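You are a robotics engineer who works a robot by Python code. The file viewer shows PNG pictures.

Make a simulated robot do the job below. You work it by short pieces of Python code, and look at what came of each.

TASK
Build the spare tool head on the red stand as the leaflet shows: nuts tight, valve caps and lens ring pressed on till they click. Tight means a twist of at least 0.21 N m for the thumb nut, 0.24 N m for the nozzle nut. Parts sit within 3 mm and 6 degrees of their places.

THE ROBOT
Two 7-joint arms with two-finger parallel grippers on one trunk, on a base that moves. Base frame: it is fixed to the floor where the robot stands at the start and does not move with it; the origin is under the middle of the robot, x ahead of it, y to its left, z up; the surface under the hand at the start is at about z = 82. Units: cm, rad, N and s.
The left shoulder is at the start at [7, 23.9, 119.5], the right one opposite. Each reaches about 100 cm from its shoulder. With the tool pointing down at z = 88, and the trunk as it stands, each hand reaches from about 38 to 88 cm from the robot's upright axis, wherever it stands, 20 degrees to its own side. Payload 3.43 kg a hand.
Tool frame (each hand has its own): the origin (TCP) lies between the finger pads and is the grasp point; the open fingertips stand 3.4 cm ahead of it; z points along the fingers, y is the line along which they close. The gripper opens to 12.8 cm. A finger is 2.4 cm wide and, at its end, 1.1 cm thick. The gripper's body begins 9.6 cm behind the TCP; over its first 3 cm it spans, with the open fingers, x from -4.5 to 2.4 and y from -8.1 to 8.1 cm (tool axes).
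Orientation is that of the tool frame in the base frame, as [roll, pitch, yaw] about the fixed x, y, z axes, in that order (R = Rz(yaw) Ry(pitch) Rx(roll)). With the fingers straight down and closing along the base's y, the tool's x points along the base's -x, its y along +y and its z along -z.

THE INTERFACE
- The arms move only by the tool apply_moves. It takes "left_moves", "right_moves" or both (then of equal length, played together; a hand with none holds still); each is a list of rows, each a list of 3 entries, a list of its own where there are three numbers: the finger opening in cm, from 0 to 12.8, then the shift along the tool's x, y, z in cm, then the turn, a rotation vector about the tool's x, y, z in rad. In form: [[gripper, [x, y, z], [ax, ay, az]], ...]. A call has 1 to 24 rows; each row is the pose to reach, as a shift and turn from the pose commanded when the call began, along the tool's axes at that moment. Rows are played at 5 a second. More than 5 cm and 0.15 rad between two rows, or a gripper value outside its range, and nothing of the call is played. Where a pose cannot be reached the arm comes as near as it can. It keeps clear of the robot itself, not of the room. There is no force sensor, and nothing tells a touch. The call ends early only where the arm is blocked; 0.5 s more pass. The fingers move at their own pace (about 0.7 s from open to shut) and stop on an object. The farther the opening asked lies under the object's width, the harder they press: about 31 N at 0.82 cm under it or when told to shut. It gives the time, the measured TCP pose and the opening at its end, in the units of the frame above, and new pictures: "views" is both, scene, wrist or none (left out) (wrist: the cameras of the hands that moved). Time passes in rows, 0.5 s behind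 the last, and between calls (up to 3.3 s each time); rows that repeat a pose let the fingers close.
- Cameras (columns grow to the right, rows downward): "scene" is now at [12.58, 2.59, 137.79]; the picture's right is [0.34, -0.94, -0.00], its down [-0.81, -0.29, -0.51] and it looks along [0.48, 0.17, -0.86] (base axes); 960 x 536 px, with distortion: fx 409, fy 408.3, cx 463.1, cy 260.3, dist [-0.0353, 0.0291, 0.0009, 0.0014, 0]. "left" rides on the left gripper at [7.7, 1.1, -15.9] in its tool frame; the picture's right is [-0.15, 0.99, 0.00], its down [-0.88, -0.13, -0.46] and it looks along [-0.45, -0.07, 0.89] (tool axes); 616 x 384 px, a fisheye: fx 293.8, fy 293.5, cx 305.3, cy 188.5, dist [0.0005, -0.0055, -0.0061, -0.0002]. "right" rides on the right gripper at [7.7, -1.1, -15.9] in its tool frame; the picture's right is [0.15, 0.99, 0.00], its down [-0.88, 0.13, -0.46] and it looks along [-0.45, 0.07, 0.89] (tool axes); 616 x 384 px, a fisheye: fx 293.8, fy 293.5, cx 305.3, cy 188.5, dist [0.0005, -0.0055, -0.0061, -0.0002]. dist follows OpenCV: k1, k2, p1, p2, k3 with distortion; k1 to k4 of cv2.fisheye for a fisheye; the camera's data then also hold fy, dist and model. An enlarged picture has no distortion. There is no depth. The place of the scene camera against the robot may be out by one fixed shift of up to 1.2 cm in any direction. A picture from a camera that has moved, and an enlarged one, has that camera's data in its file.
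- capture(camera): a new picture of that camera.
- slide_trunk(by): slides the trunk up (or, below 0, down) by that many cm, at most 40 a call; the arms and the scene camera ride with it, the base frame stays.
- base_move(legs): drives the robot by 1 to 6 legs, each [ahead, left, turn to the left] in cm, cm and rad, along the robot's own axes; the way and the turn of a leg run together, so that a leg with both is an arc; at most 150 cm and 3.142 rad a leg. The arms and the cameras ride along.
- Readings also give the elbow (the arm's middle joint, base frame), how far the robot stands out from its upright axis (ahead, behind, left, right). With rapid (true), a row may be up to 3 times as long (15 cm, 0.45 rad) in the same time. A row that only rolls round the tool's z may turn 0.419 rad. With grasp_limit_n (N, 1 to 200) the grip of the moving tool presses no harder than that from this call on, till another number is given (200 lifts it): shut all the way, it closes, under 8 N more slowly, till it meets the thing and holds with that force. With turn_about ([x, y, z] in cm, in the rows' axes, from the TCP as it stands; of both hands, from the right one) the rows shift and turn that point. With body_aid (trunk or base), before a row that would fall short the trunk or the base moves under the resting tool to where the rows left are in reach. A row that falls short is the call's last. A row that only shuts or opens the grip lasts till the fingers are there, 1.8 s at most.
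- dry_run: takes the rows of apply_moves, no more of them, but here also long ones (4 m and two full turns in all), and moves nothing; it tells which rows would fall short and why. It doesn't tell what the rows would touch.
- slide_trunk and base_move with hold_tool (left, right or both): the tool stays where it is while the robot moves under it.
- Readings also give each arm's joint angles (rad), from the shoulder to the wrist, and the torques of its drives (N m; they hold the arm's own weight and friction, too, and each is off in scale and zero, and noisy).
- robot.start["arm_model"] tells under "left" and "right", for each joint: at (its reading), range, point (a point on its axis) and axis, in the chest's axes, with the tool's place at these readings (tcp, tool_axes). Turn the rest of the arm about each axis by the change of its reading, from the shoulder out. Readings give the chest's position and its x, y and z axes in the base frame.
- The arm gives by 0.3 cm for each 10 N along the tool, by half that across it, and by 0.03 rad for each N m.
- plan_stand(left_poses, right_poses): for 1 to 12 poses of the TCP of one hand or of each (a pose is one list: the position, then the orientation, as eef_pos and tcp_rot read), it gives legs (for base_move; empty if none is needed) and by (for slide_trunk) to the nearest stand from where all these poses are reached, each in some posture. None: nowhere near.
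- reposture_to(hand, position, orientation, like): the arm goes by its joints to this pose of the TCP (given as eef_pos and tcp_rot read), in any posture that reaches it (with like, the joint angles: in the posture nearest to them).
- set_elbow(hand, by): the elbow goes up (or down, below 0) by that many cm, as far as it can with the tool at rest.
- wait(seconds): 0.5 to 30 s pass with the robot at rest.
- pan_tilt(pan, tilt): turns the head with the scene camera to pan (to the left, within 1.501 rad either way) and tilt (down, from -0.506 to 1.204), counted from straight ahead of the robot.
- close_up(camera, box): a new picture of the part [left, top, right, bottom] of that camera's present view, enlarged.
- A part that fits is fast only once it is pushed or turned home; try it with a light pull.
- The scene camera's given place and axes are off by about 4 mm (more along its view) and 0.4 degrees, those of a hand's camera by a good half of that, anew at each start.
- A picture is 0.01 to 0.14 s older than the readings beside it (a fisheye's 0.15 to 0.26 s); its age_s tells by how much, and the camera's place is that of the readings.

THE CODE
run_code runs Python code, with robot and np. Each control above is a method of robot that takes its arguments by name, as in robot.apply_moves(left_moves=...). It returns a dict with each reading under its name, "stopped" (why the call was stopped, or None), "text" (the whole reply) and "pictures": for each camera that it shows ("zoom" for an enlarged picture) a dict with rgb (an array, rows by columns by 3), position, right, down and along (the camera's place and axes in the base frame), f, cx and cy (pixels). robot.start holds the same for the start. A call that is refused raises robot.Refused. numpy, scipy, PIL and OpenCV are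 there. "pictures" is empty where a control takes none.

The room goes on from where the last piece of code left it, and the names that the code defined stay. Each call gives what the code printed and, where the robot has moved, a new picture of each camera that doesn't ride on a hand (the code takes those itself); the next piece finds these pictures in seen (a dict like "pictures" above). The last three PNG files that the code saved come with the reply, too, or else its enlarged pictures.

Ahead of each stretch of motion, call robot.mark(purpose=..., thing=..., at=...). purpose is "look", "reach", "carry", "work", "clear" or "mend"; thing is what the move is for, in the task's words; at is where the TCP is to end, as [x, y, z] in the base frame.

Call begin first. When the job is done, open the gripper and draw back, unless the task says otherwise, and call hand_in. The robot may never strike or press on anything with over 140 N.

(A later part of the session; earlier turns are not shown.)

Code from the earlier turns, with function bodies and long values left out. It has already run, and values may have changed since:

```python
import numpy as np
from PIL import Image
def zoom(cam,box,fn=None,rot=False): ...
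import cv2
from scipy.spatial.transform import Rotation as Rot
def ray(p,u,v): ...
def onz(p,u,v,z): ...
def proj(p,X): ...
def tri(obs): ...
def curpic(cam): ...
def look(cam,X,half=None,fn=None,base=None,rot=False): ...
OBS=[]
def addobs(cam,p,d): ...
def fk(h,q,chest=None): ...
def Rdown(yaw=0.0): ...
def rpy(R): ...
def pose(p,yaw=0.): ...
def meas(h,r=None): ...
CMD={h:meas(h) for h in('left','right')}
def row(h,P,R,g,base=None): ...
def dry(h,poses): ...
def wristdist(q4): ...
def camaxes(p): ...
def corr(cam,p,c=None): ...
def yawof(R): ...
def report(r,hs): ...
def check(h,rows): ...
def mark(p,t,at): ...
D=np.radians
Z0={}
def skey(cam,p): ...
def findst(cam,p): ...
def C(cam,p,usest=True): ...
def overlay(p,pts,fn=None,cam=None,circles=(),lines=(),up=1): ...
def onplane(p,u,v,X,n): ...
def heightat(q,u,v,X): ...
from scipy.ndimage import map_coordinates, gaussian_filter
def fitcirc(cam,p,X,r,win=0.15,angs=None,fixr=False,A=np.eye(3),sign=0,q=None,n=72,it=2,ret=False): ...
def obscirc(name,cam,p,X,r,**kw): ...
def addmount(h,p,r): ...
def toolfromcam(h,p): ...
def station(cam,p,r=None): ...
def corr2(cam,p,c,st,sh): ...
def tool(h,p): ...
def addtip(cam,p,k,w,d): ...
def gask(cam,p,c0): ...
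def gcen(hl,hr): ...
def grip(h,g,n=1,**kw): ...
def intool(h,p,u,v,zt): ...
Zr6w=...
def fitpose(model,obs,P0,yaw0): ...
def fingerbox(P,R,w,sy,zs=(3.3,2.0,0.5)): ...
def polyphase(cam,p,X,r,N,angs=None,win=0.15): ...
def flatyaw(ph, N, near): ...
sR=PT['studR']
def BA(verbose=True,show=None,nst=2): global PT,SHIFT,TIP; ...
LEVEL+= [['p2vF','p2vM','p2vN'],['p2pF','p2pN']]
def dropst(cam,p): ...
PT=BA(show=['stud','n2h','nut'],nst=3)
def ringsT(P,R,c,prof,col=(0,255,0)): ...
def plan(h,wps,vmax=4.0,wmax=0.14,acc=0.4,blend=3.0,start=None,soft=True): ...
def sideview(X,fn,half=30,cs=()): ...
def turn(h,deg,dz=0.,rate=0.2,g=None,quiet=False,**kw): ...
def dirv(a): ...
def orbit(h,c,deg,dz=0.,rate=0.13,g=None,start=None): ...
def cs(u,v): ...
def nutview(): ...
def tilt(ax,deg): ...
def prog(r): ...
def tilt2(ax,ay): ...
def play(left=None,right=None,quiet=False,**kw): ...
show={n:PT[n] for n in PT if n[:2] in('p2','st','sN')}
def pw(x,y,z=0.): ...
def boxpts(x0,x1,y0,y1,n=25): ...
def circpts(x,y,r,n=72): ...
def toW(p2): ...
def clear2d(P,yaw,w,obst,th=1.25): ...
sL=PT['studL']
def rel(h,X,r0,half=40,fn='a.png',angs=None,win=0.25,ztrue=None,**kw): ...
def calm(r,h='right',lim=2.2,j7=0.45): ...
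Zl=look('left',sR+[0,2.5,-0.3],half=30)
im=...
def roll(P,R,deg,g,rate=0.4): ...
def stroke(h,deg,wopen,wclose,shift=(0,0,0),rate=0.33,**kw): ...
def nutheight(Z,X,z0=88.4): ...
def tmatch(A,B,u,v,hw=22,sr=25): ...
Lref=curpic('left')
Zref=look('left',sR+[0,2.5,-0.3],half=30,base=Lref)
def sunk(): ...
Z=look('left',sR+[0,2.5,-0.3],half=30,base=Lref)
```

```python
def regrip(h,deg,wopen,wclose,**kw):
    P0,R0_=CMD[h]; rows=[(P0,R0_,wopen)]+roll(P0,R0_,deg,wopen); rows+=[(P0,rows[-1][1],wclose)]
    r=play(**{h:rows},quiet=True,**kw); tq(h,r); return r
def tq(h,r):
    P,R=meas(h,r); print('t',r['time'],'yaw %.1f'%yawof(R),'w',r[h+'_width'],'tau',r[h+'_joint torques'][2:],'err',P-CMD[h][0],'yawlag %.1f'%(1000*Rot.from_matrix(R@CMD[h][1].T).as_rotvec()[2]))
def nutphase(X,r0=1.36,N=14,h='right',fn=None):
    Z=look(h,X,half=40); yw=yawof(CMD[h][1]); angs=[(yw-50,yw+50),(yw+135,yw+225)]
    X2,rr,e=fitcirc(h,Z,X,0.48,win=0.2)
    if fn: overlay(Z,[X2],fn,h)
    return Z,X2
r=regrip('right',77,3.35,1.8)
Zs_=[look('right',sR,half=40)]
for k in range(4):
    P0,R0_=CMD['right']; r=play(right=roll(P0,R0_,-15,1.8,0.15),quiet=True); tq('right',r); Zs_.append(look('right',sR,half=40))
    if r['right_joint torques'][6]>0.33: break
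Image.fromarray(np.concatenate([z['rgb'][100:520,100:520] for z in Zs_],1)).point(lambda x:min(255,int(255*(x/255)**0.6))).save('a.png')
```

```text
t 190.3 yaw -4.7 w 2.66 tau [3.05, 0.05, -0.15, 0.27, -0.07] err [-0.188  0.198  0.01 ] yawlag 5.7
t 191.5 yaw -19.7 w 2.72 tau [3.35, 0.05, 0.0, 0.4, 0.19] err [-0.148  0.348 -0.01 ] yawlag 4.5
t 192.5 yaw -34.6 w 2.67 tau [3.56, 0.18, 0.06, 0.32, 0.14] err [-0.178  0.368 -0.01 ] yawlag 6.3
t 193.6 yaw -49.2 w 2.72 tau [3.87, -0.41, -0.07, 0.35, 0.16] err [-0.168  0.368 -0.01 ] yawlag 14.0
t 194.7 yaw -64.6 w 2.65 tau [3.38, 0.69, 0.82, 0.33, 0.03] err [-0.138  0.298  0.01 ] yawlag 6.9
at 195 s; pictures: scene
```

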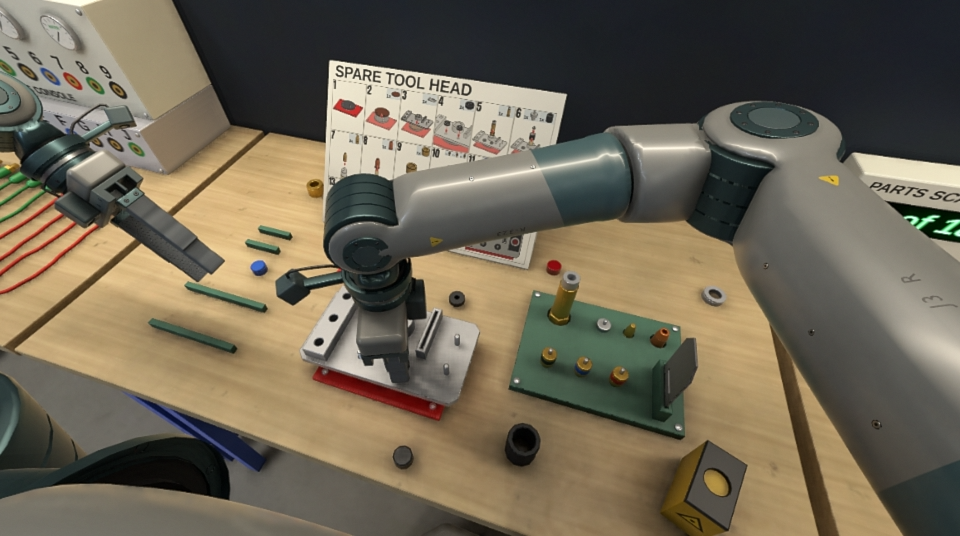

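View /workdir/runs/start0/a.png

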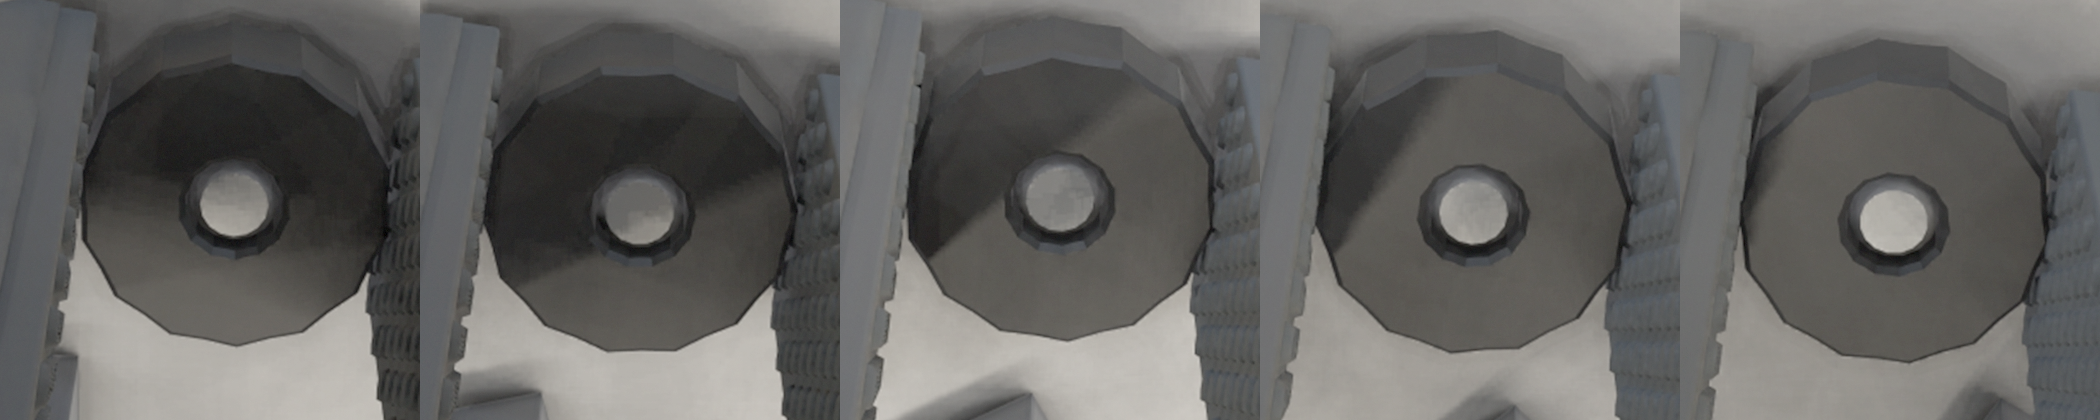

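```python
r=regrip('right',24,3.35,1.2,grasp_limit_n=200)
for k in range(3):
    P0,R0_=CMD['right']; r=play(right=roll(P0,R0_,-11,1.2,0.15),quiet=True); tq('right',r)
```

```text
t 196.6 yaw -40.8 w 2.65 tau [3.84, -0.09, -0.2, -0.02, 0.01] err [-0.138  0.348  0.03 ] yawlag 4.0
t 197.7 yaw -51.1 w 2.69 tau [2.94, -0.78, 0.05, 0.22, 0.41] err [-0.168  0.378  0.02 ] yawlag 16.0
t 198.8 yaw -62.3 w 2.69 tau [2.25, -1.01, -0.24, 0.21, 0.16] err [-0.178  0.388  0.01 ] yawlag 11.9
t 199.9 yaw -73.2 w 2.64 tau [2.8, -0.25, -0.3, -0.01, 0.3] err [-0.168  0.358 -0.02 ] yawlag 13.9
at 200 s; pictures: scene
```

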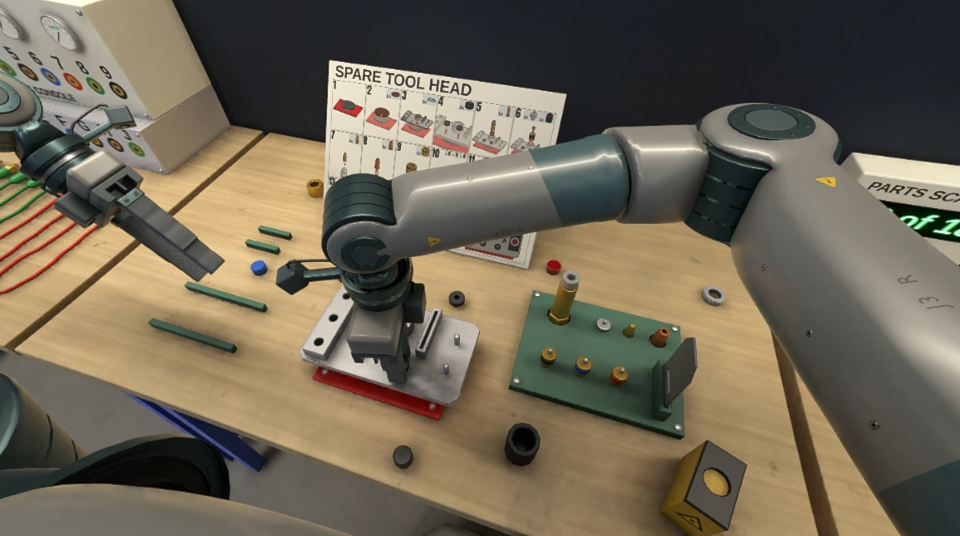

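```python
n1=PT['nut1']
ph=polyphase('right',Zr6w,n1,1.37,14) if False else None
Zs=look('scene',n1,half=80); X,rr,e=fitcirc('scene',Zs,n1,0.48,win=0.2); print(X,rr)
ph=polyphase('scene',Zs,X,1.36,14,angs=[(-50,100)],win=0.1); yw=flatyaw(ph[0],14,15); print(ph,yw)
P0,R0_=CMD['right']
mark('clear','thumb nut',P0+[0,0,4])
r=grip('right',3.35,quiet=True)
Rn=Rdown(D(yw)); tg=np.array([n1[0]+0.1,n1[1]-0.12,87.7])
rows=plan('right',[(P0+[0,0,4.6],Rdown(D(-68)),3.4),([47,17.5,95.5],Rdown(D(yw-12)),4.0),(tg+[0,0,2.5],Rn,4.0),(tg,Rn,4.0)],blend=2.5)
print(len(rows),check('right',rows))
mark('reach','thumb nut',[n1[0],n1[1],85.85])
r=play(right=rows)
d=rel('right',n1,0.485)
```

```text
[50.719 16.771 83.538] 0.47589541504596056
(np.float64(-0.12535112657972977), np.float64(0.017522310471320284), np.float64(1.3609390431323138)) 25.588934587705992
18 every row is in reach
right t 204.3 pos [50.63 16.82 87.63] yaw 25.5 err [-0.15   0.167 -0.07 ] aerr(mrad) [-11.282  -0.956  -1.997] w 3.95 
   q [1.489, -0.094, -1.702, 1.529, -1.649, 1.454, -1.953] tau [21.11, -1.51, 3.37, -0.21, -0.16, 0.14, -0.14] elbow [49.18, -16.66, 115.8] chest [0.41, 0.3, 119.79]
rel [ 0.145 -0.158 -4.111] in tool [-0.08  -0.166  4.113] r 0.483 e 0.007 camTCP [50.497 16.827 87.667] tcp [50.63 16.82 87.63]
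at 204 s; pictures: scene, a.png
```

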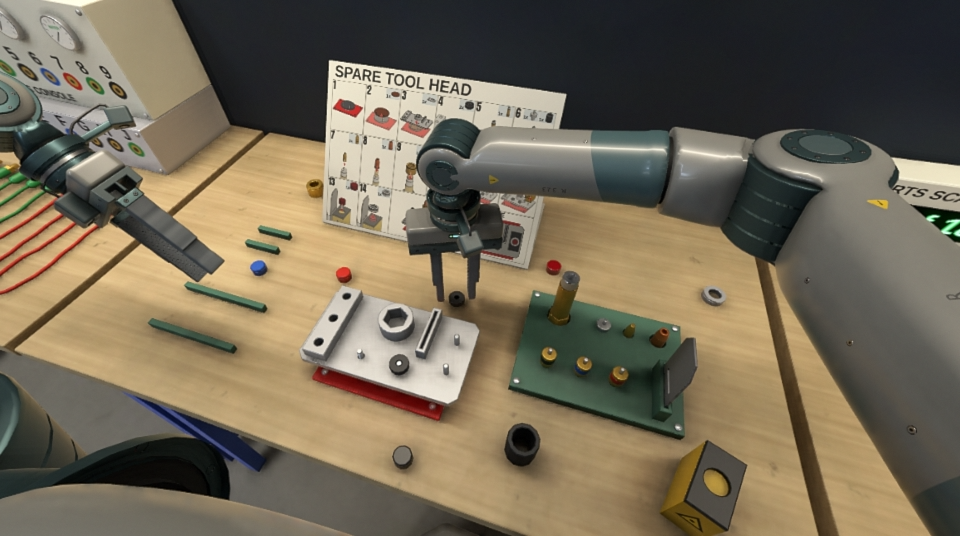

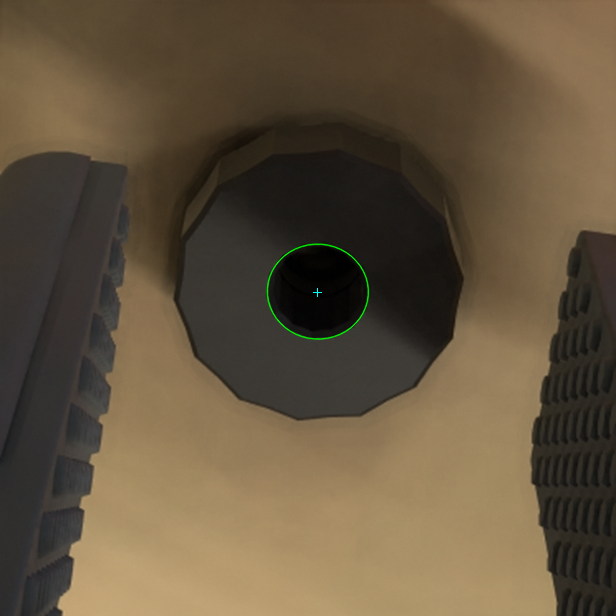

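```python
def rebias(h,dp,da):
    P,R=CMD[h]; CMD[h]=(P+np.array(dp),Rot.from_rotvec(np.array(da)/1000).as_matrix()@R)
rebias('right',(-0.14,0.16,-0.04),(-9,3,2))
P0,_=CMD['right']; tg=P0+[d[0]-0.01,d[1]+0.02,0]; tg[2]=85.88
r=play(right=plan('right',[(tg,Rn,4.0)],vmax=1.2))
r=grip('right',1.5,grasp_limit_n=22)
d=rel('right',[n1[0],n1[1],83.54],0.485)
```

```text
right t 205.7 pos [50.68 16.68 85.83] yaw 25.5 err [-0.095  0.005 -0.05 ] aerr(mrad) [-3.28  -3.786 -1.023] w 3.95 
   q [1.464, -0.089, -1.719, 1.525, -1.676, 1.428, -1.957] tau [20.66, -1.86, 3.16, 0.04, -0.17, 0.14, -0.06] elbow [49.11, -16.93, 114.92] chest [0.41, 0.31, 119.79]
right t 206.5 pos [50.81 16.76 85.91] yaw 25.5 err [0.035 0.085 0.03 ] aerr(mrad) [-6.379 -1.942 -1.015] w 2.72 
   q [1.464, -0.091, -1.719, 1.52, -1.674, 1.429, -1.96] tau [21.18, -2.04, 3.5, -0.24, 0.11, 0.19, -0.22] elbow [49.11, -16.93, 114.92] chest [0.41, 0.3, 119.79]
rel [ 0.032  0.009 -2.38 ] in tool [-0.037  0.     2.38 ] r 0.474 e 0.007 camTCP [50.646 16.848 85.931] tcp [50.81 16.76 85.91]
at 206 s; pictures: scene, a.png
```

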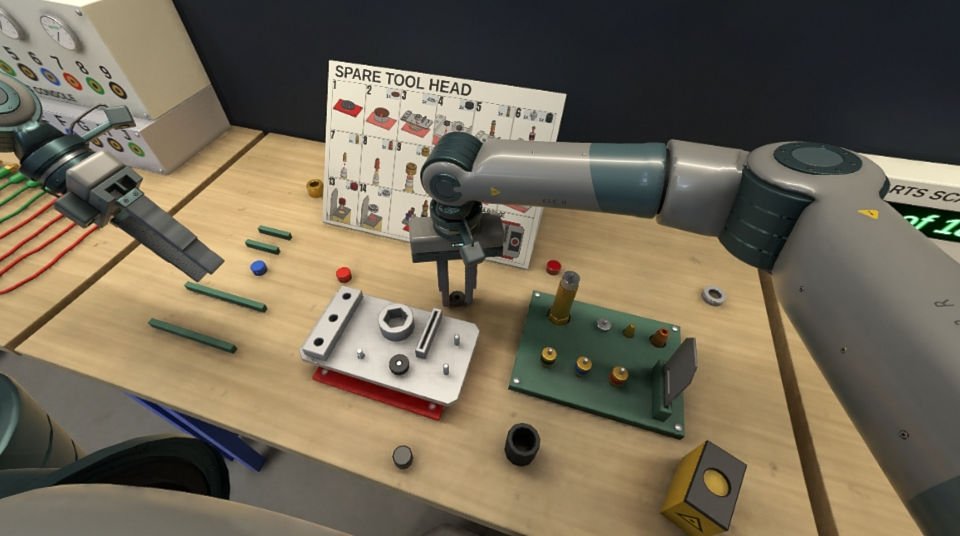

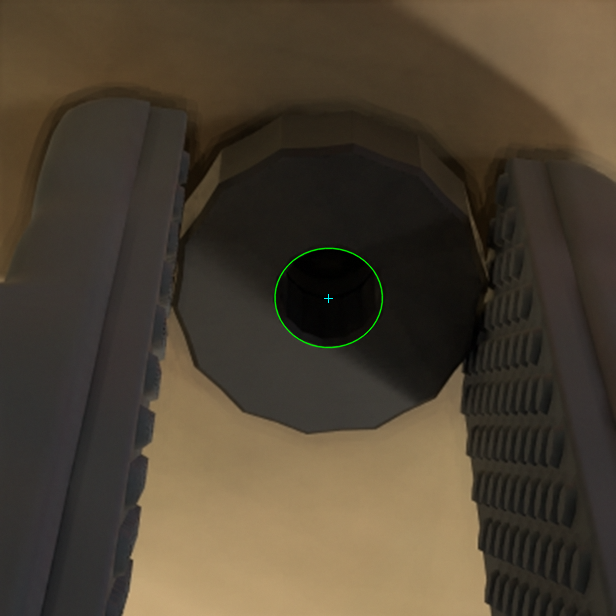

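```python
P0,R0_=CMD['right']; Rs=Rdown(D(104)); tg=np.array([sL[0]+0.05,sL[1]-0.02,92.45])
rows=plan('right',[(P0+[-0.3,0.2,9],Rdown(D(45)),1.5),([tg[0]+1,tg[1]-0.4,95],Rdown(D(100)),1.5),(tg,Rs,1.5)],blend=4)
c=check('right',rows); print(len(rows),c)
if 'every' in c:
    mark('carry','thumb nut',[tg[0],tg[1],90.8])
    r=play(right=rows)
    Ra=curpic('right'); kr=station('right',Ra,r); La=curpic('left'); kl=station('left',La,r); Sa=curpic('scene')
    Zra=look('right',sL+[1,-1,0],half=115,base=Ra); overlay(Zra,show,'a.png','right')
    Zla=look('left',sL+[1,0,0.5],half=30,base=La); overlay(Zla,show,'b.png','left')
    Zsa=look('scene',sL+[0,-2,0],half=80,base=Sa); overlay(Zsa,show,'c.png','scene')
```

```text
14 every row is in reach
right t 209.3 pos [34.29 25.21 92.54] yaw 103.9 err [0.013 0.009 0.09 ] aerr(mrad) [-2.566  2.034 -1.552] w 2.72 
   q [1.555, -0.342, -1.655, 1.696, -1.597, 1.494, -2.916] tau [16.92, -1.9, 3.66, 0.22, -0.13, 0.11, -0.18] elbow [46.17, -6.52, 119.34] chest [0.37, 0.37, 119.79]
at 209 s; pictures: scene, a.png, b.png, c.png
```

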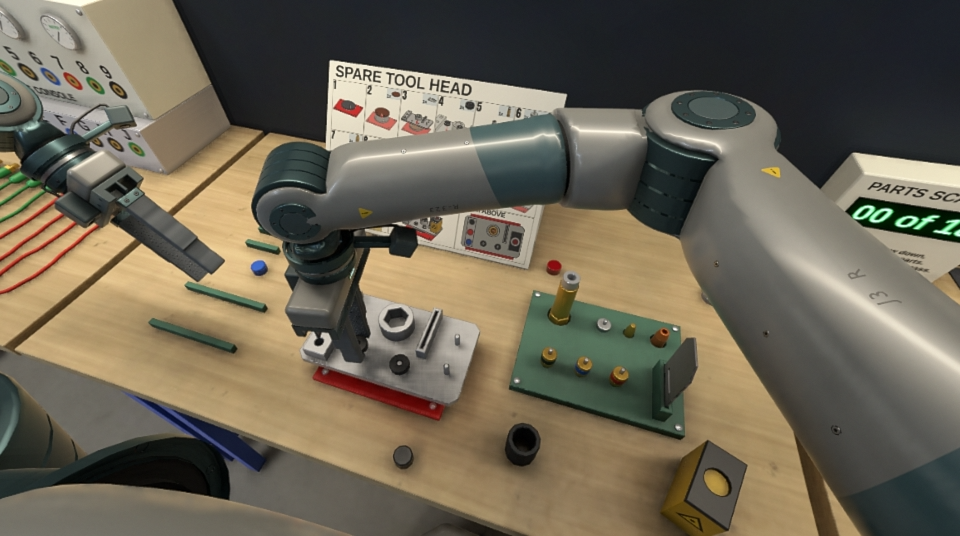

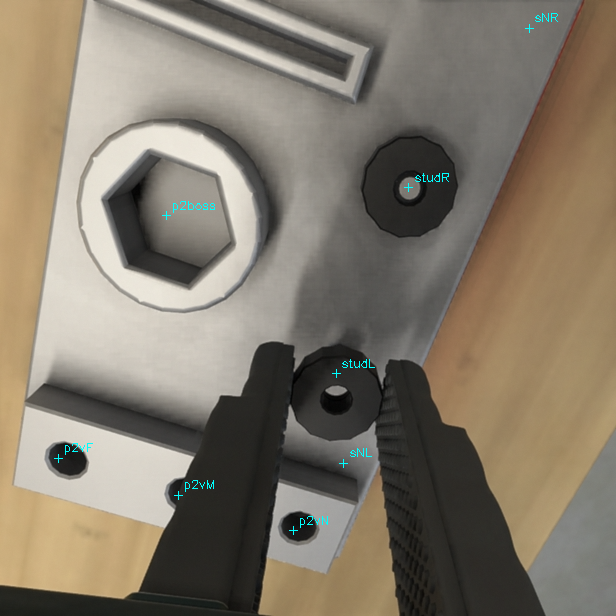

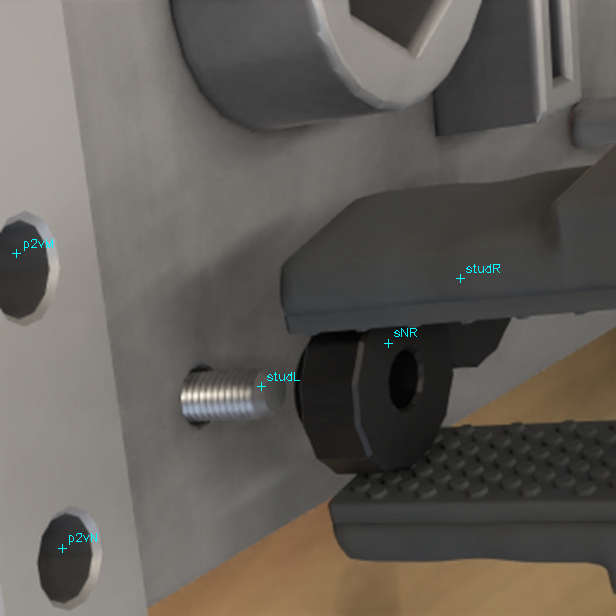

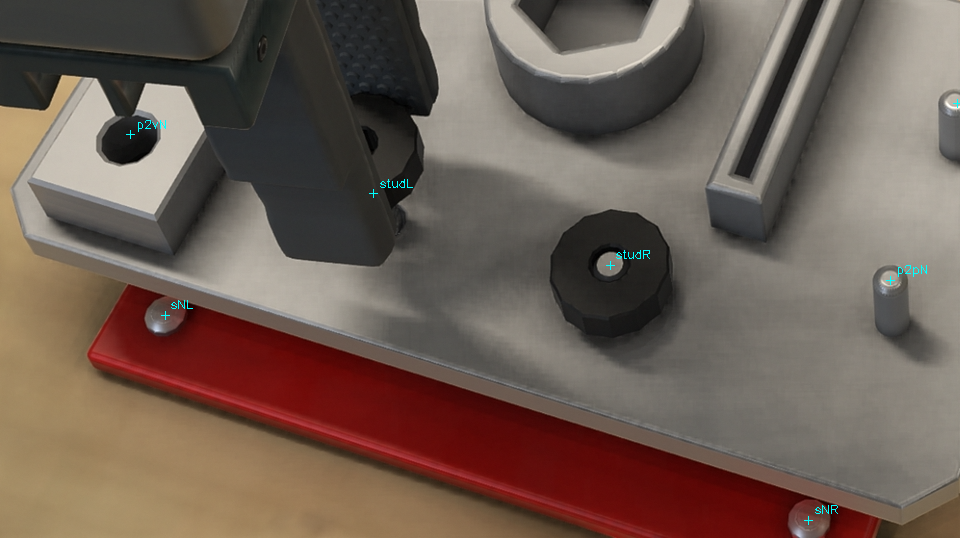

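```python
LEVEL+=[['p3vF','p3vM','p3vN'],['p3pF','p3pN']]
addobs('right',Zra,dict(studR=(409,188),p3vF=(67,459),p3vN=(299,527),n1h=(336,399)))
addobs('left',Zla,dict(studL=(267,392),p3vM=(23,268),p3vN=(69,558),n1h=(406,378)))
addobs('scene',Zsa,dict(studR=(610,264),sNL=(165,315),sNR=(808,521),p3vN=(128,138),p3pN=(890,277),p3pF=(952,100)))
addtip('left',Zla,kr,2.72,{(-1,1):(329,502),(-1,-1):(288,334)})
addtip('right',Zra,kr,2.72,{(1,-1):(295,346),(1,1):(387,361)})
Zlb=look('left',[40,22,87],half=55,base=La); overlay(Zlb,show,'a.png','left')
PT=BA(show=['stud','n1h','p3'],nst=3)
Pt,Rt=tool('right',Ra); print('nut in tool',Rt.T@(PT['n1h']-Pt)); print(PT['studL']-PT['n1h'], PT['studL']-(Pt+Rt@[-0.02,0,2.33]))
```

```text
cal left [0.144 0.172 0.23 ] [ 1.2 -1.5 -1.1] right [-0.061  0.06   0.254] [-4.1 -3.   0.4] tip [1.156 0.084 3.223] rms 0.023
   right [34.285 25.235 92.65 ] vs cam [ 0.076 -0.034  0.158] [-0.311  0.224 -0.824] vs tcp [-0.005  0.025  0.11 ]
   left [34.851 49.804 97.936] vs cam [ 0.117  0.179 -0.018] [ 0.004 -0.036  0.222] vs tcp [-0.119 -0.156  0.006]
   scene [ 13.558   3.407 139.521] vs cam [ 0.008  0.007 -0.029] [-0.073 -0.138  0.4  ]
n1h [34.293 25.188 90.402] [0.01, 0.01]
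p3vN [33.333 31.132 88.419] [0.03, 0.01, 0.02]
studL [34.218 25.22  87.963] [0.02, 0.02, 0.05, 0.04, 0.02]
studR [34.445 19.223 87.947] [0.02, 0.0, 0.02, 0.01, 0.01]
nut in tool [ 0.044 -0.002  2.248]
[-0.075  0.032 -2.44 ] [-0.058 -0.029 -2.357]
at 209 s; pictures: a.png
```

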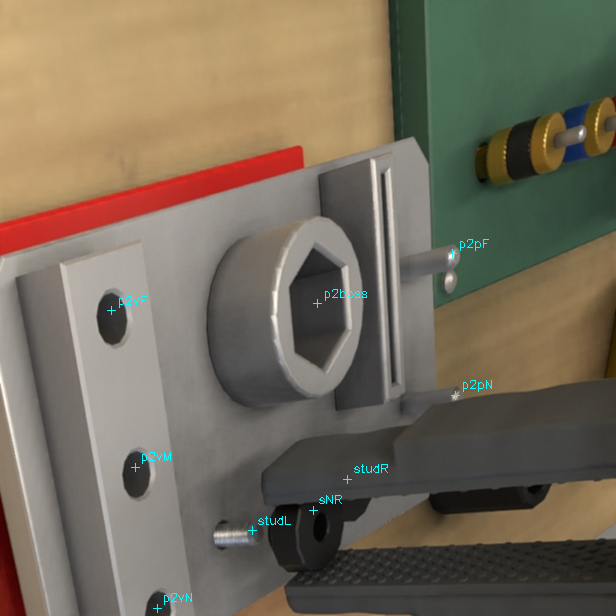

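```python
OBS[:]=[o for o in OBS if o[2]!='n1h']
addobs('left',Zlb,dict(p3vF=(114,318),p3pF=(454,257),rNL=(450,282),vK=(581,133)))
P0,R0_=CMD['right']; P1=P0+[-0.07,0.01,0]
r=play(right=plan('right',[(P1+[0,0,-0.4],R0_,1.5),(P1+[0,0,-2.05],R0_,1.5)],vmax=0.45,blend=0.1))
z=meas('right')[0][2]
if z<91.05 and calm(r):
    mark('work','thumb nut',CMD['right'][0])
    P0,R0_=CMD['right']; r=play(right=roll(P0,R0_,-70,1.5,0.25),quiet=True); tq('right',r)
    if calm(r):
        P0,R0_=CMD['right']; r=play(right=roll(P0,R0_,-245,1.5,0.36),quiet=True); tq('right',r); print(r['right_joint angles'])
Z=look('left',sR+[0,2.5,-0.3],half=30,base=Lref)
Image.fromarray(Z['rgb']).rotate(90).point(lambda x:min(255,int(255*(x/255)**0.6))).save('a.png')
```

```text
right t 211.4 pos [34.18 25.3  90.72] yaw 103.9 err [-0.027  0.089  0.32 ] aerr(mrad) [-1.317 -2.998 -2.547] w 2.73 
   q [1.534, -0.347, -1.686, 1.689, -1.623, 1.477, -2.913] tau [14.39, -2.81, 0.23, 0.67, 0.41, -0.46, -0.06] elbow [46.16, -6.35, 118.08] chest [0.34, 0.29, 119.8]
t 213.2 yaw 34.4 w 2.72 tau [2.16, 0.16, 0.4, -0.43, -0.07] err [ 0.143 -0.091  0.35 ] yawlag 6.2
t 216.3 yaw 149.2 w 2.72 tau [1.98, 1.81, 0.53, -0.34, -0.04] err [ 0.073 -0.011  0.2  ] yawlag 4.1
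[1.333, -0.337, -1.536, 1.698, -1.791, 1.71, 2.552]
at 216 s; pictures: scene, a.png
```

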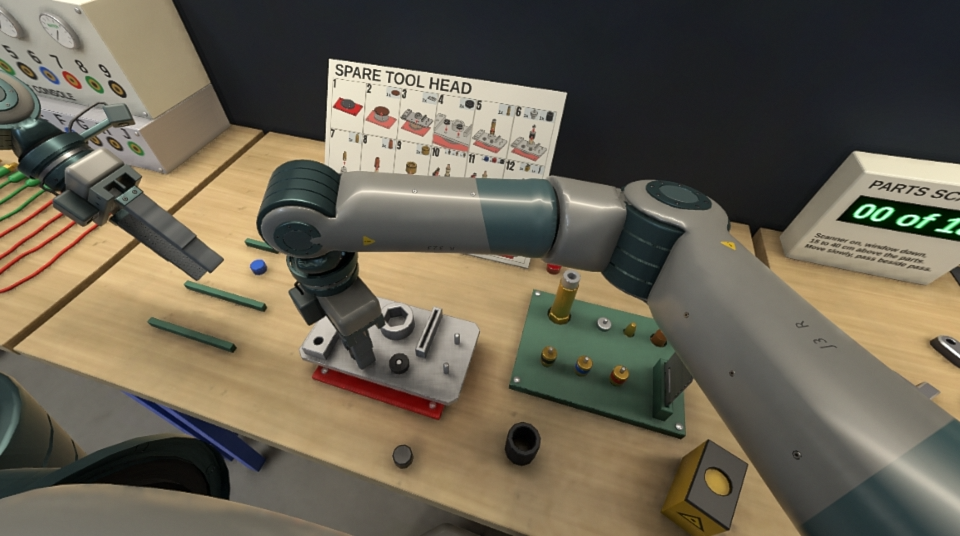

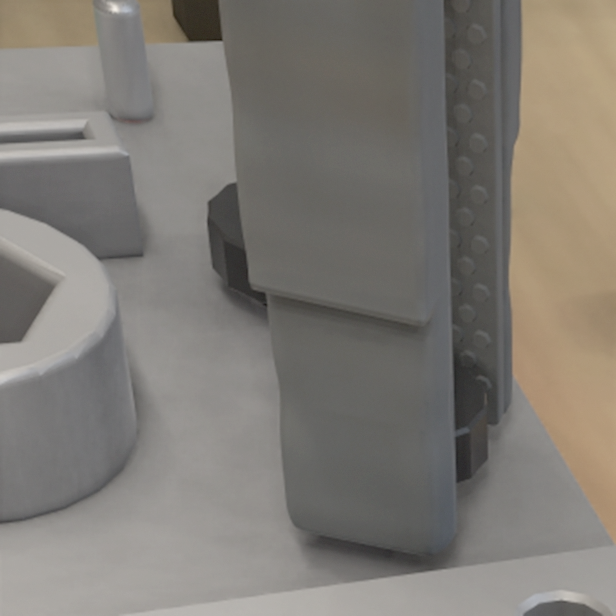

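```python
print(r['right_elbow'])
for k in range(3):
    r=stroke('right',305,3.4,1.5,rate=0.4,shift=(0,0,0.1) if k==0 else (0,0,0)); print(r['right_elbow'],r['right_joint angles'][6])
    if not calm(r,j7=0.3) or r['right_elbow'][2]<107: break
Z=look('right',sL,half=40,fn='b.png')
Z=look('scene',sL,half=80,fn='a.png')
```

```text
[45.07, -6.72, 110.34]
t 224.5 w 2.7 tau [4.72, 1.74, -0.42, 0.6, -0.06] err [-0.067  0.019 -0.26 ] yawlag -0.9
[45.29, -6.62, 110.51] 2.557
t 232.8 w 2.68 tau [4.78, 1.1, -0.22, -0.23, -0.05] err [-0.027 -0.091 -0.17 ] yawlag 1.1
[45.12, -6.62, 110.67] 2.553
t 241.4 w 2.66 tau [4.56, 0.65, -0.36, 0.43, -0.18] err [-0.057  0.029 -0.19 ] yawlag 3.0
[45.61, -6.59, 110.68] 2.553
at 241 s; pictures: scene, b.png, a.png
```

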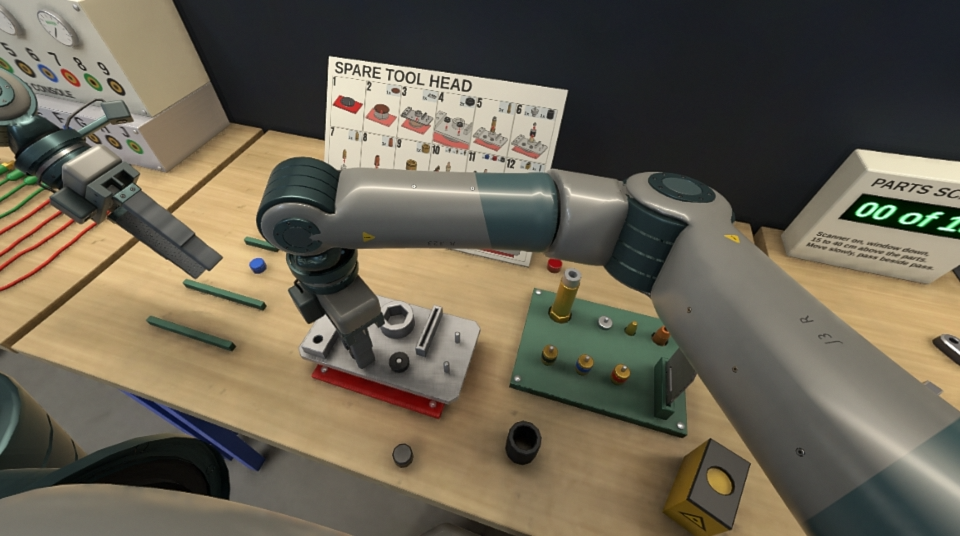

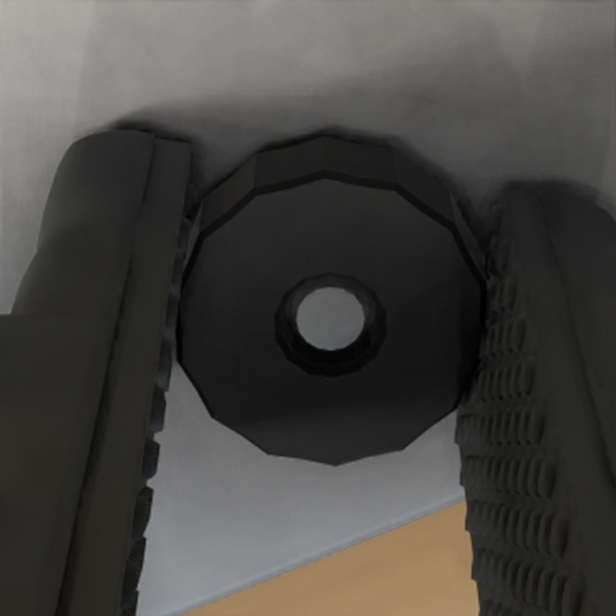

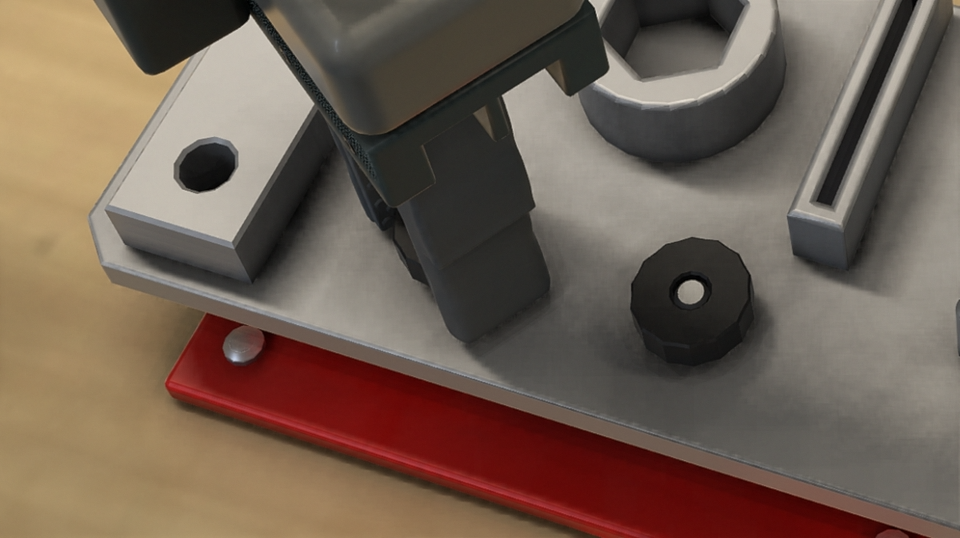

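```python
P0,R0_=CMD['right']
rows=[(P0,R0_,3.4)]+roll(P0,R0_,305,3.4); R1_=rows[-1][1]; rows+=[(P0,R1_,1.2)]
r=play(right=rows,quiet=True,grasp_limit_n=200); tq('right',r)
r=play(right=roll(P0,R1_,-170,1.2,0.36),quiet=True); tq('right',r)
hits=0
for k in range(7):
    if r['right_joint torques'][6]>0.12: hits+=1
    if hits>=3: break
    P0,R0_=CMD['right']; r=play(right=roll(P0,R0_,-20 if hits==0 else -11,1.2,0.2),quiet=True); tq('right',r)
Z=look('right',sL,half=40,fn='b.png')
```

```text
t 246.0 yaw 94.1 w 2.66 tau [3.17, 0.5, 0.34, 0.27, -0.06] err [0.073 0.049 0.04 ] yawlag 2.0
t 248.6 yaw -76.0 w 2.63 tau [4.22, 0.43, 0.33, -0.64, -0.09] err [ 0.083 -0.151 -0.02 ] yawlag 0.9
t 249.9 yaw -95.8 w 2.63 tau [4.44, 1.17, 0.2, -0.7, -0.01] err [ 0.043 -0.151 -0.03 ] yawlag 2.9
t 251.0 yaw -115.9 w 2.62 tau [4.64, 0.77, -0.31, -0.51, -0.01] err [-0.027 -0.091 -0.02 ] yawlag 1.0
t 252.1 yaw -135.4 w 2.62 tau [5.29, 0.6, -0.25, -0.39, 0.26] err [ 0.043 -0.061 -0.09 ] yawlag 10.1
t 253.0 yaw -146.1 w 2.62 tau [4.24, 0.8, 0.25, -0.27, 0.4] err [ 0.023 -0.071 -0.09 ] yawlag 15.0
t 254.0 yaw -157.4 w 2.67 tau [3.78, 0.81, 0.28, -0.29, 0.47] err [ 0.083 -0.031 -0.09 ] yawlag 11.0
at 254 s; pictures: scene, b.png
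```

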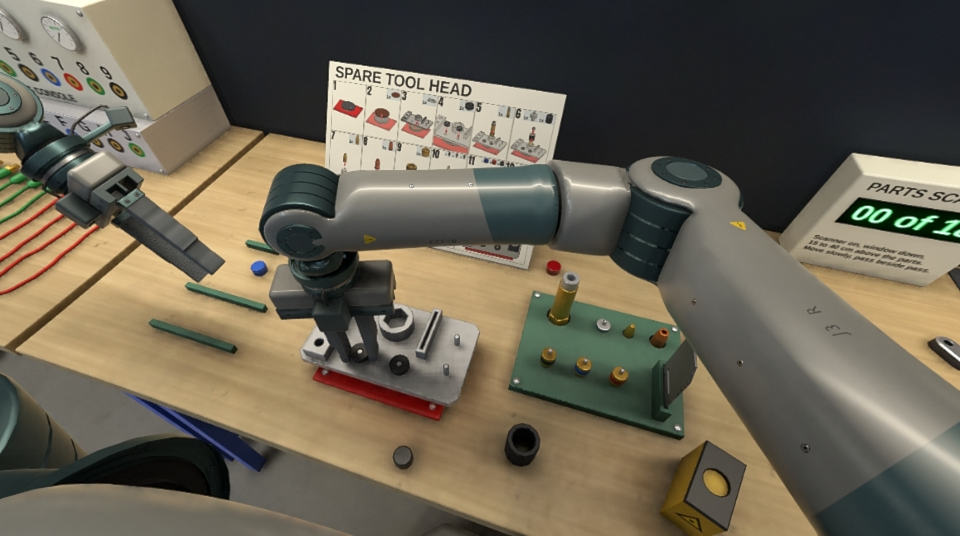

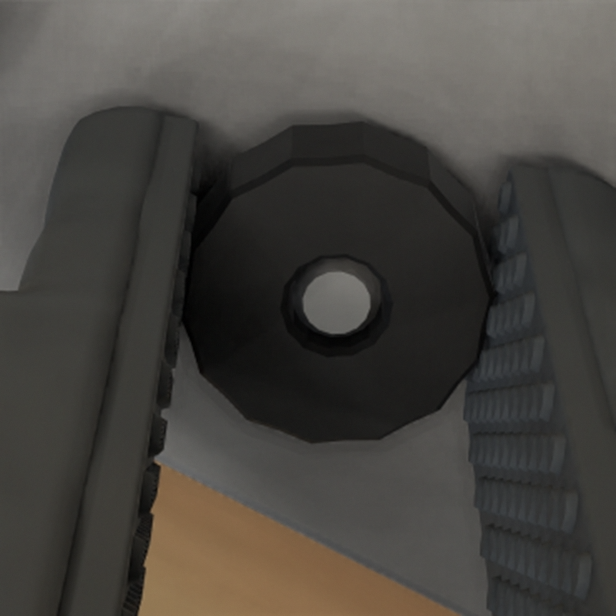

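```python
T=PT['torch']; print(T,PT['rFL'],PT['rNL'])
Sa=curpic('scene'); Zst=look('scene',[52.6,0,88],half=80,base=Sa)
def vrings(X,prof,col=(0,255,0)): return [([X[0],X[1],z],r,col) for z,r in prof]
prof=[(T[2],1.25),(T[2],0.65),(T[2]-1.5,1.45),(84.6,1.8),(83.7,2.0)]
im=overlay(Zst,{},None,'scene',circles=vrings(T,prof),up=2); Image.fromarray(im).crop((600,100,1400,1000)).save('a.png')
overlay(Z0['torch','right'],{},'b.png','right',circles=vrings(T,prof))
overlay(Z0['torch','left'],{},'c.png','left',circles=vrings(T,prof));
```

```text
[52.771 -0.116 93.595] [55.736  4.101 83.782] [39.505  3.493 83.782]
at 254 s; pictures: a.png, b.png, c.png
```

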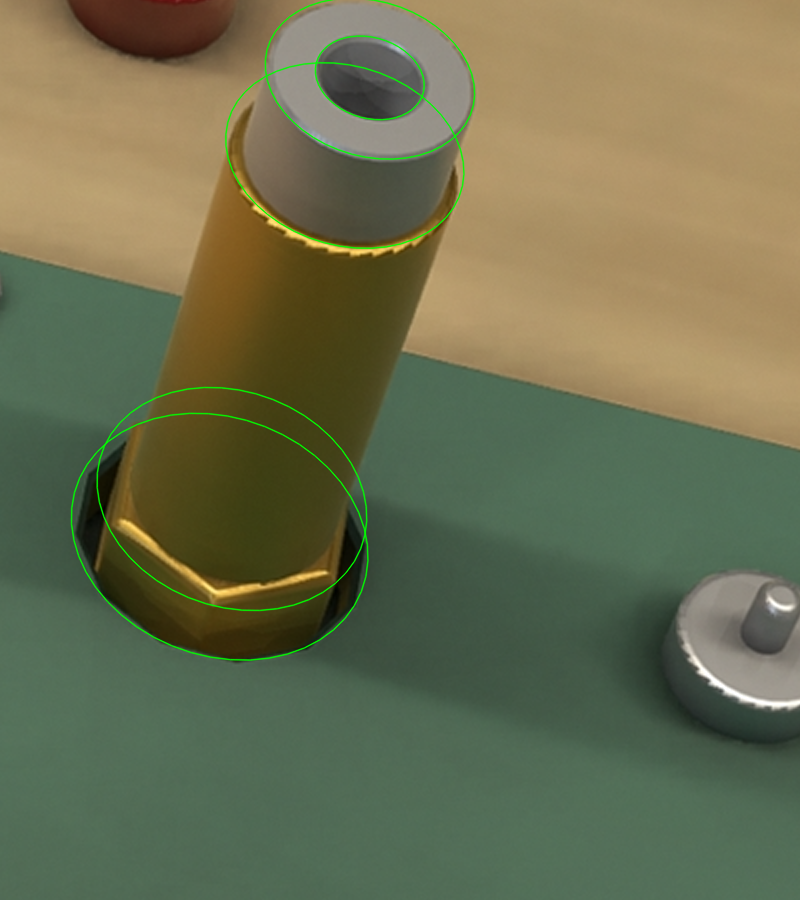

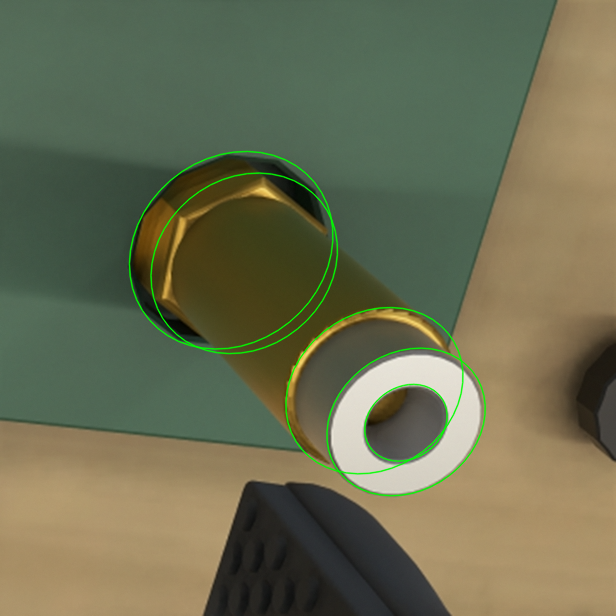

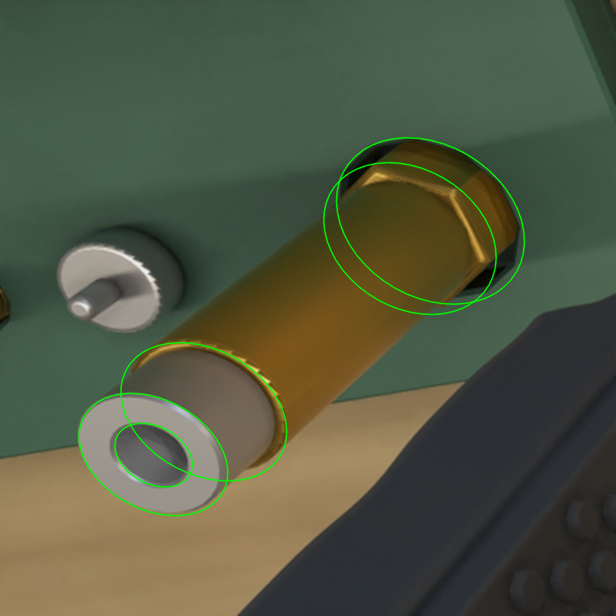

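```python
def ang(q,u,v,c,z):
    w=onz(q,u,v,z)-np.array([c[0],c[1],z]); return round(float((np.degrees(np.arctan2(w[1],w[0]))+30)%60-30),1),round(float(np.hypot(w[0],w[1])),2)
for z in (84.6,84.75):
    print(z,[ang(C('scene',Zst),(600+u)/2,(100+v)/2,T,z) for u,v in[(120,523),(215,597),(330,572)]],
      [ang(C('right',Z0['torch','right']),u,v,T,z) for u,v in[(263,183),(181,217),(163,298)]],
      [ang(C('left',Z0['torch','left']),u,v,T,z) for u,v in[(375,175),(455,192),(487,263)]])
PT=BA(show=['p3'],nst=1)
q=C('right',Zra); bc=np.array([40.45,22.4,89.08]); 
hx=[onz(q,u,v,89.08) for u,v in[(150,149),(215,172),(235,243),(190,288),(121,265),(103,195)]]; bc=np.mean(hx,0); print(bc,[ang(q,u,v,bc,89.08) for u,v in[(150,149),(215,172),(235,243),(190,288),(121,265),(103,195)]])
print(fitcirc('right',Zra,bc,2.58,angs=[(0,170)]))
```

```text
84.6 [(5.4, 1.62), (3.6, 1.67), (2.9, 1.66)] [(3.5, 1.6), (3.6, 1.64), (2.8, 1.63)] [(5.0, 1.55), (3.5, 1.67), (1.6, 1.63)]
84.75 [(8.3, 1.68), (3.2, 1.78), (-0.5, 1.7)] [(5.4, 1.64), (3.3, 1.7), (0.8, 1.65)] [(1.2, 1.59), (3.2, 1.78), (4.9, 1.69)]
cal left [0.156 0.182 0.251] [ 1.9 -2.  -1.3] right [-0.053  0.06   0.251] [-3.8 -3.5  0.9] tip [1.158 0.084 3.231] rms 0.023
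   scene [ 13.56    3.408 139.513] vs cam [ 0.01   0.008 -0.037] [-0.011 -0.086  0.267]
p3pF [40.706 13.137 88.765] [0.01, 0.01]
p3vF [41.722 31.496 88.416] [0.02, 0.02]
p3vN [33.346 31.135 88.408] [0.03, 0.01, 0.02]
[40.468 22.464 89.08 ] [(1.7, 1.84), (4.2, 1.86), (3.4, 1.9), (4.0, 1.93), (0.9, 1.96), (1.3, 1.86)]
(array([40.373, 22.526, 89.08 ]), np.float64(2.499594309584536), 0.01974179970033818)
at 254 s; pictures: none, as the robot has not moved
```

```python
P0,R0_=CMD['right']; Rb_=Rdown(D(183))
mark('clear','thumb nut',P0+[0,0,5])
r=grip('right',3.4,quiet=True)
tg=np.array([T[0]+0.03,T[1],97.7])
rows=plan('right',[(P0+[0,0,6.5],Rdown(D(-160)),3.6),(tg+[-1,1.5,2.8],Rb_,4.6),(tg,Rb_,4.6)],blend=3)
c=check('right',rows); print(len(rows),c)
mark('reach','torch body',[T[0],T[1],91.8])
r=play(right=rows)
d=rel('right',T,0.65)
Ra=curpic('right'); Image.fromarray(Ra['rgb']).save('r.png')
Sa=curpic('scene'); Zsa=look('scene',[38,22,87],half=120,base=Sa,fn='b.png')
```

```text
14 every row is in reach
right t 257.8 pos [52.72 -0.16 97.7 ] yaw -177.0 err [-0.081 -0.044  0.   ] aerr(mrad) [-3.482 -2.186  0.637] w 4.58 
   q [1.52, 0.307, -1.471, 1.873, -1.599, 1.667, 1.51] tau [21.86, -1.7, 3.25, -0.41, -0.1, 0.29, -0.18] elbow [49.09, -33.73, 118.46] chest [0.28, 0.36, 120.08]
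rel [-0.017  0.058 -4.093] in tool [-0.019 -0.079  4.093] r 0.652 e 0.007 camTCP [52.532 -0.191 97.676] tcp [52.72 -0.16 97.7 ]
at 258 s; pictures: scene, a.png, r.png, b.png
```

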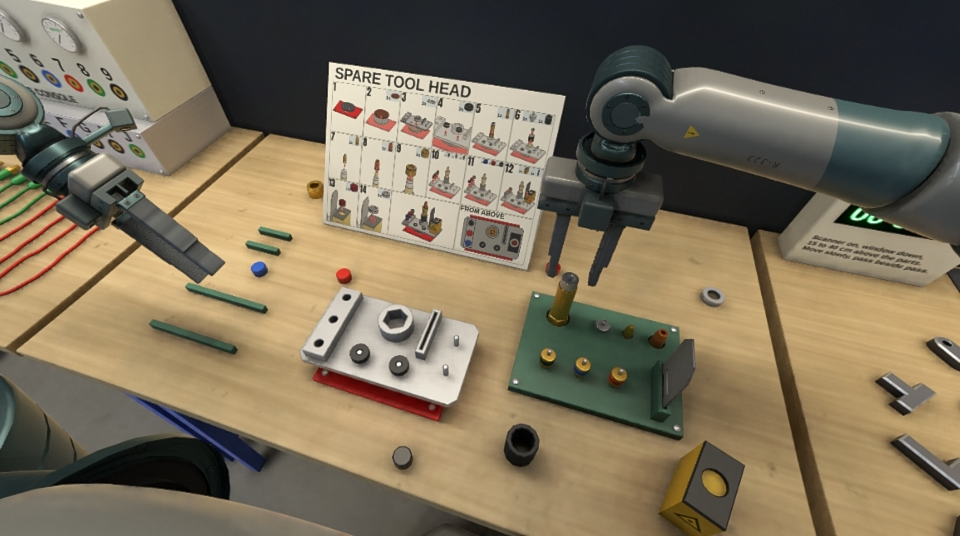

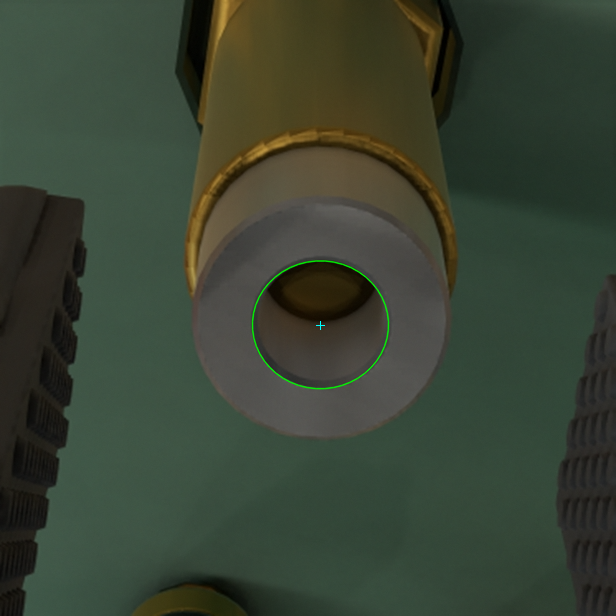

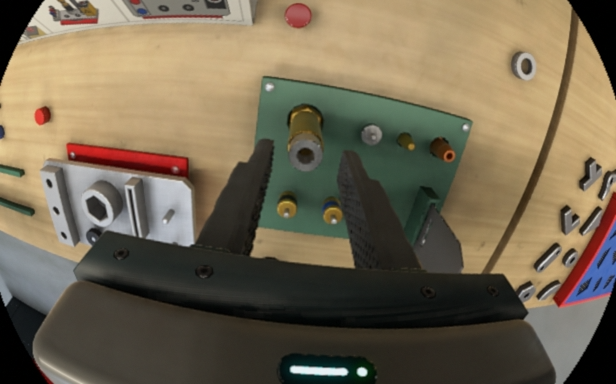

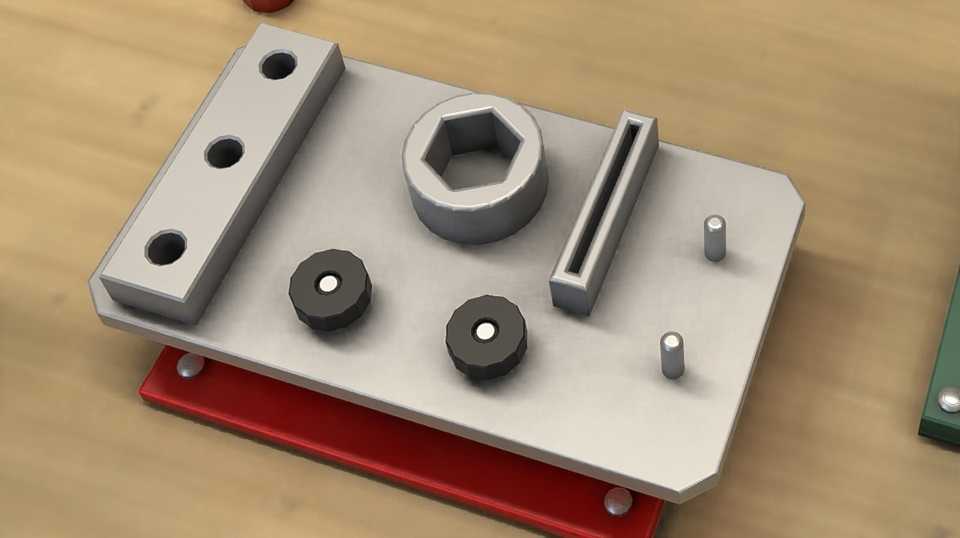

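```python
kr=station('right',Ra,r)
Zr_a=look('right',[52,-7,85],half=110,base=Ra); overlay(Zr_a,{n:PT[n] for n in('rFL','rFR','hold','elec','nozz','vK','vB','vR','torch')},'a.png','right')
Zr_b=look('right',[40,22,87],half=70,base=Ra,fn='b.png')
Z8={n:look('right',X,half=22,base=Ra) for n,X in dict(hold=[52.9,-7.1,84.5],elec=[53.1,-11.1,84.7],nozz=[53.3,-15.6,85],ring=[66,-24,83],lens=[63,3,83],vK=[43.7,0,86],vB=[43.9,-5,86],redcap=[48.7,37.3,83]).items()}
Image.fromarray(np.concatenate([Z8[n]['rgb'] for n in('hold','elec','nozz')],1)).resize((1500,500)).save('c.png')
```

```text
at 258 s; pictures: a.png, b.png, c.png
```

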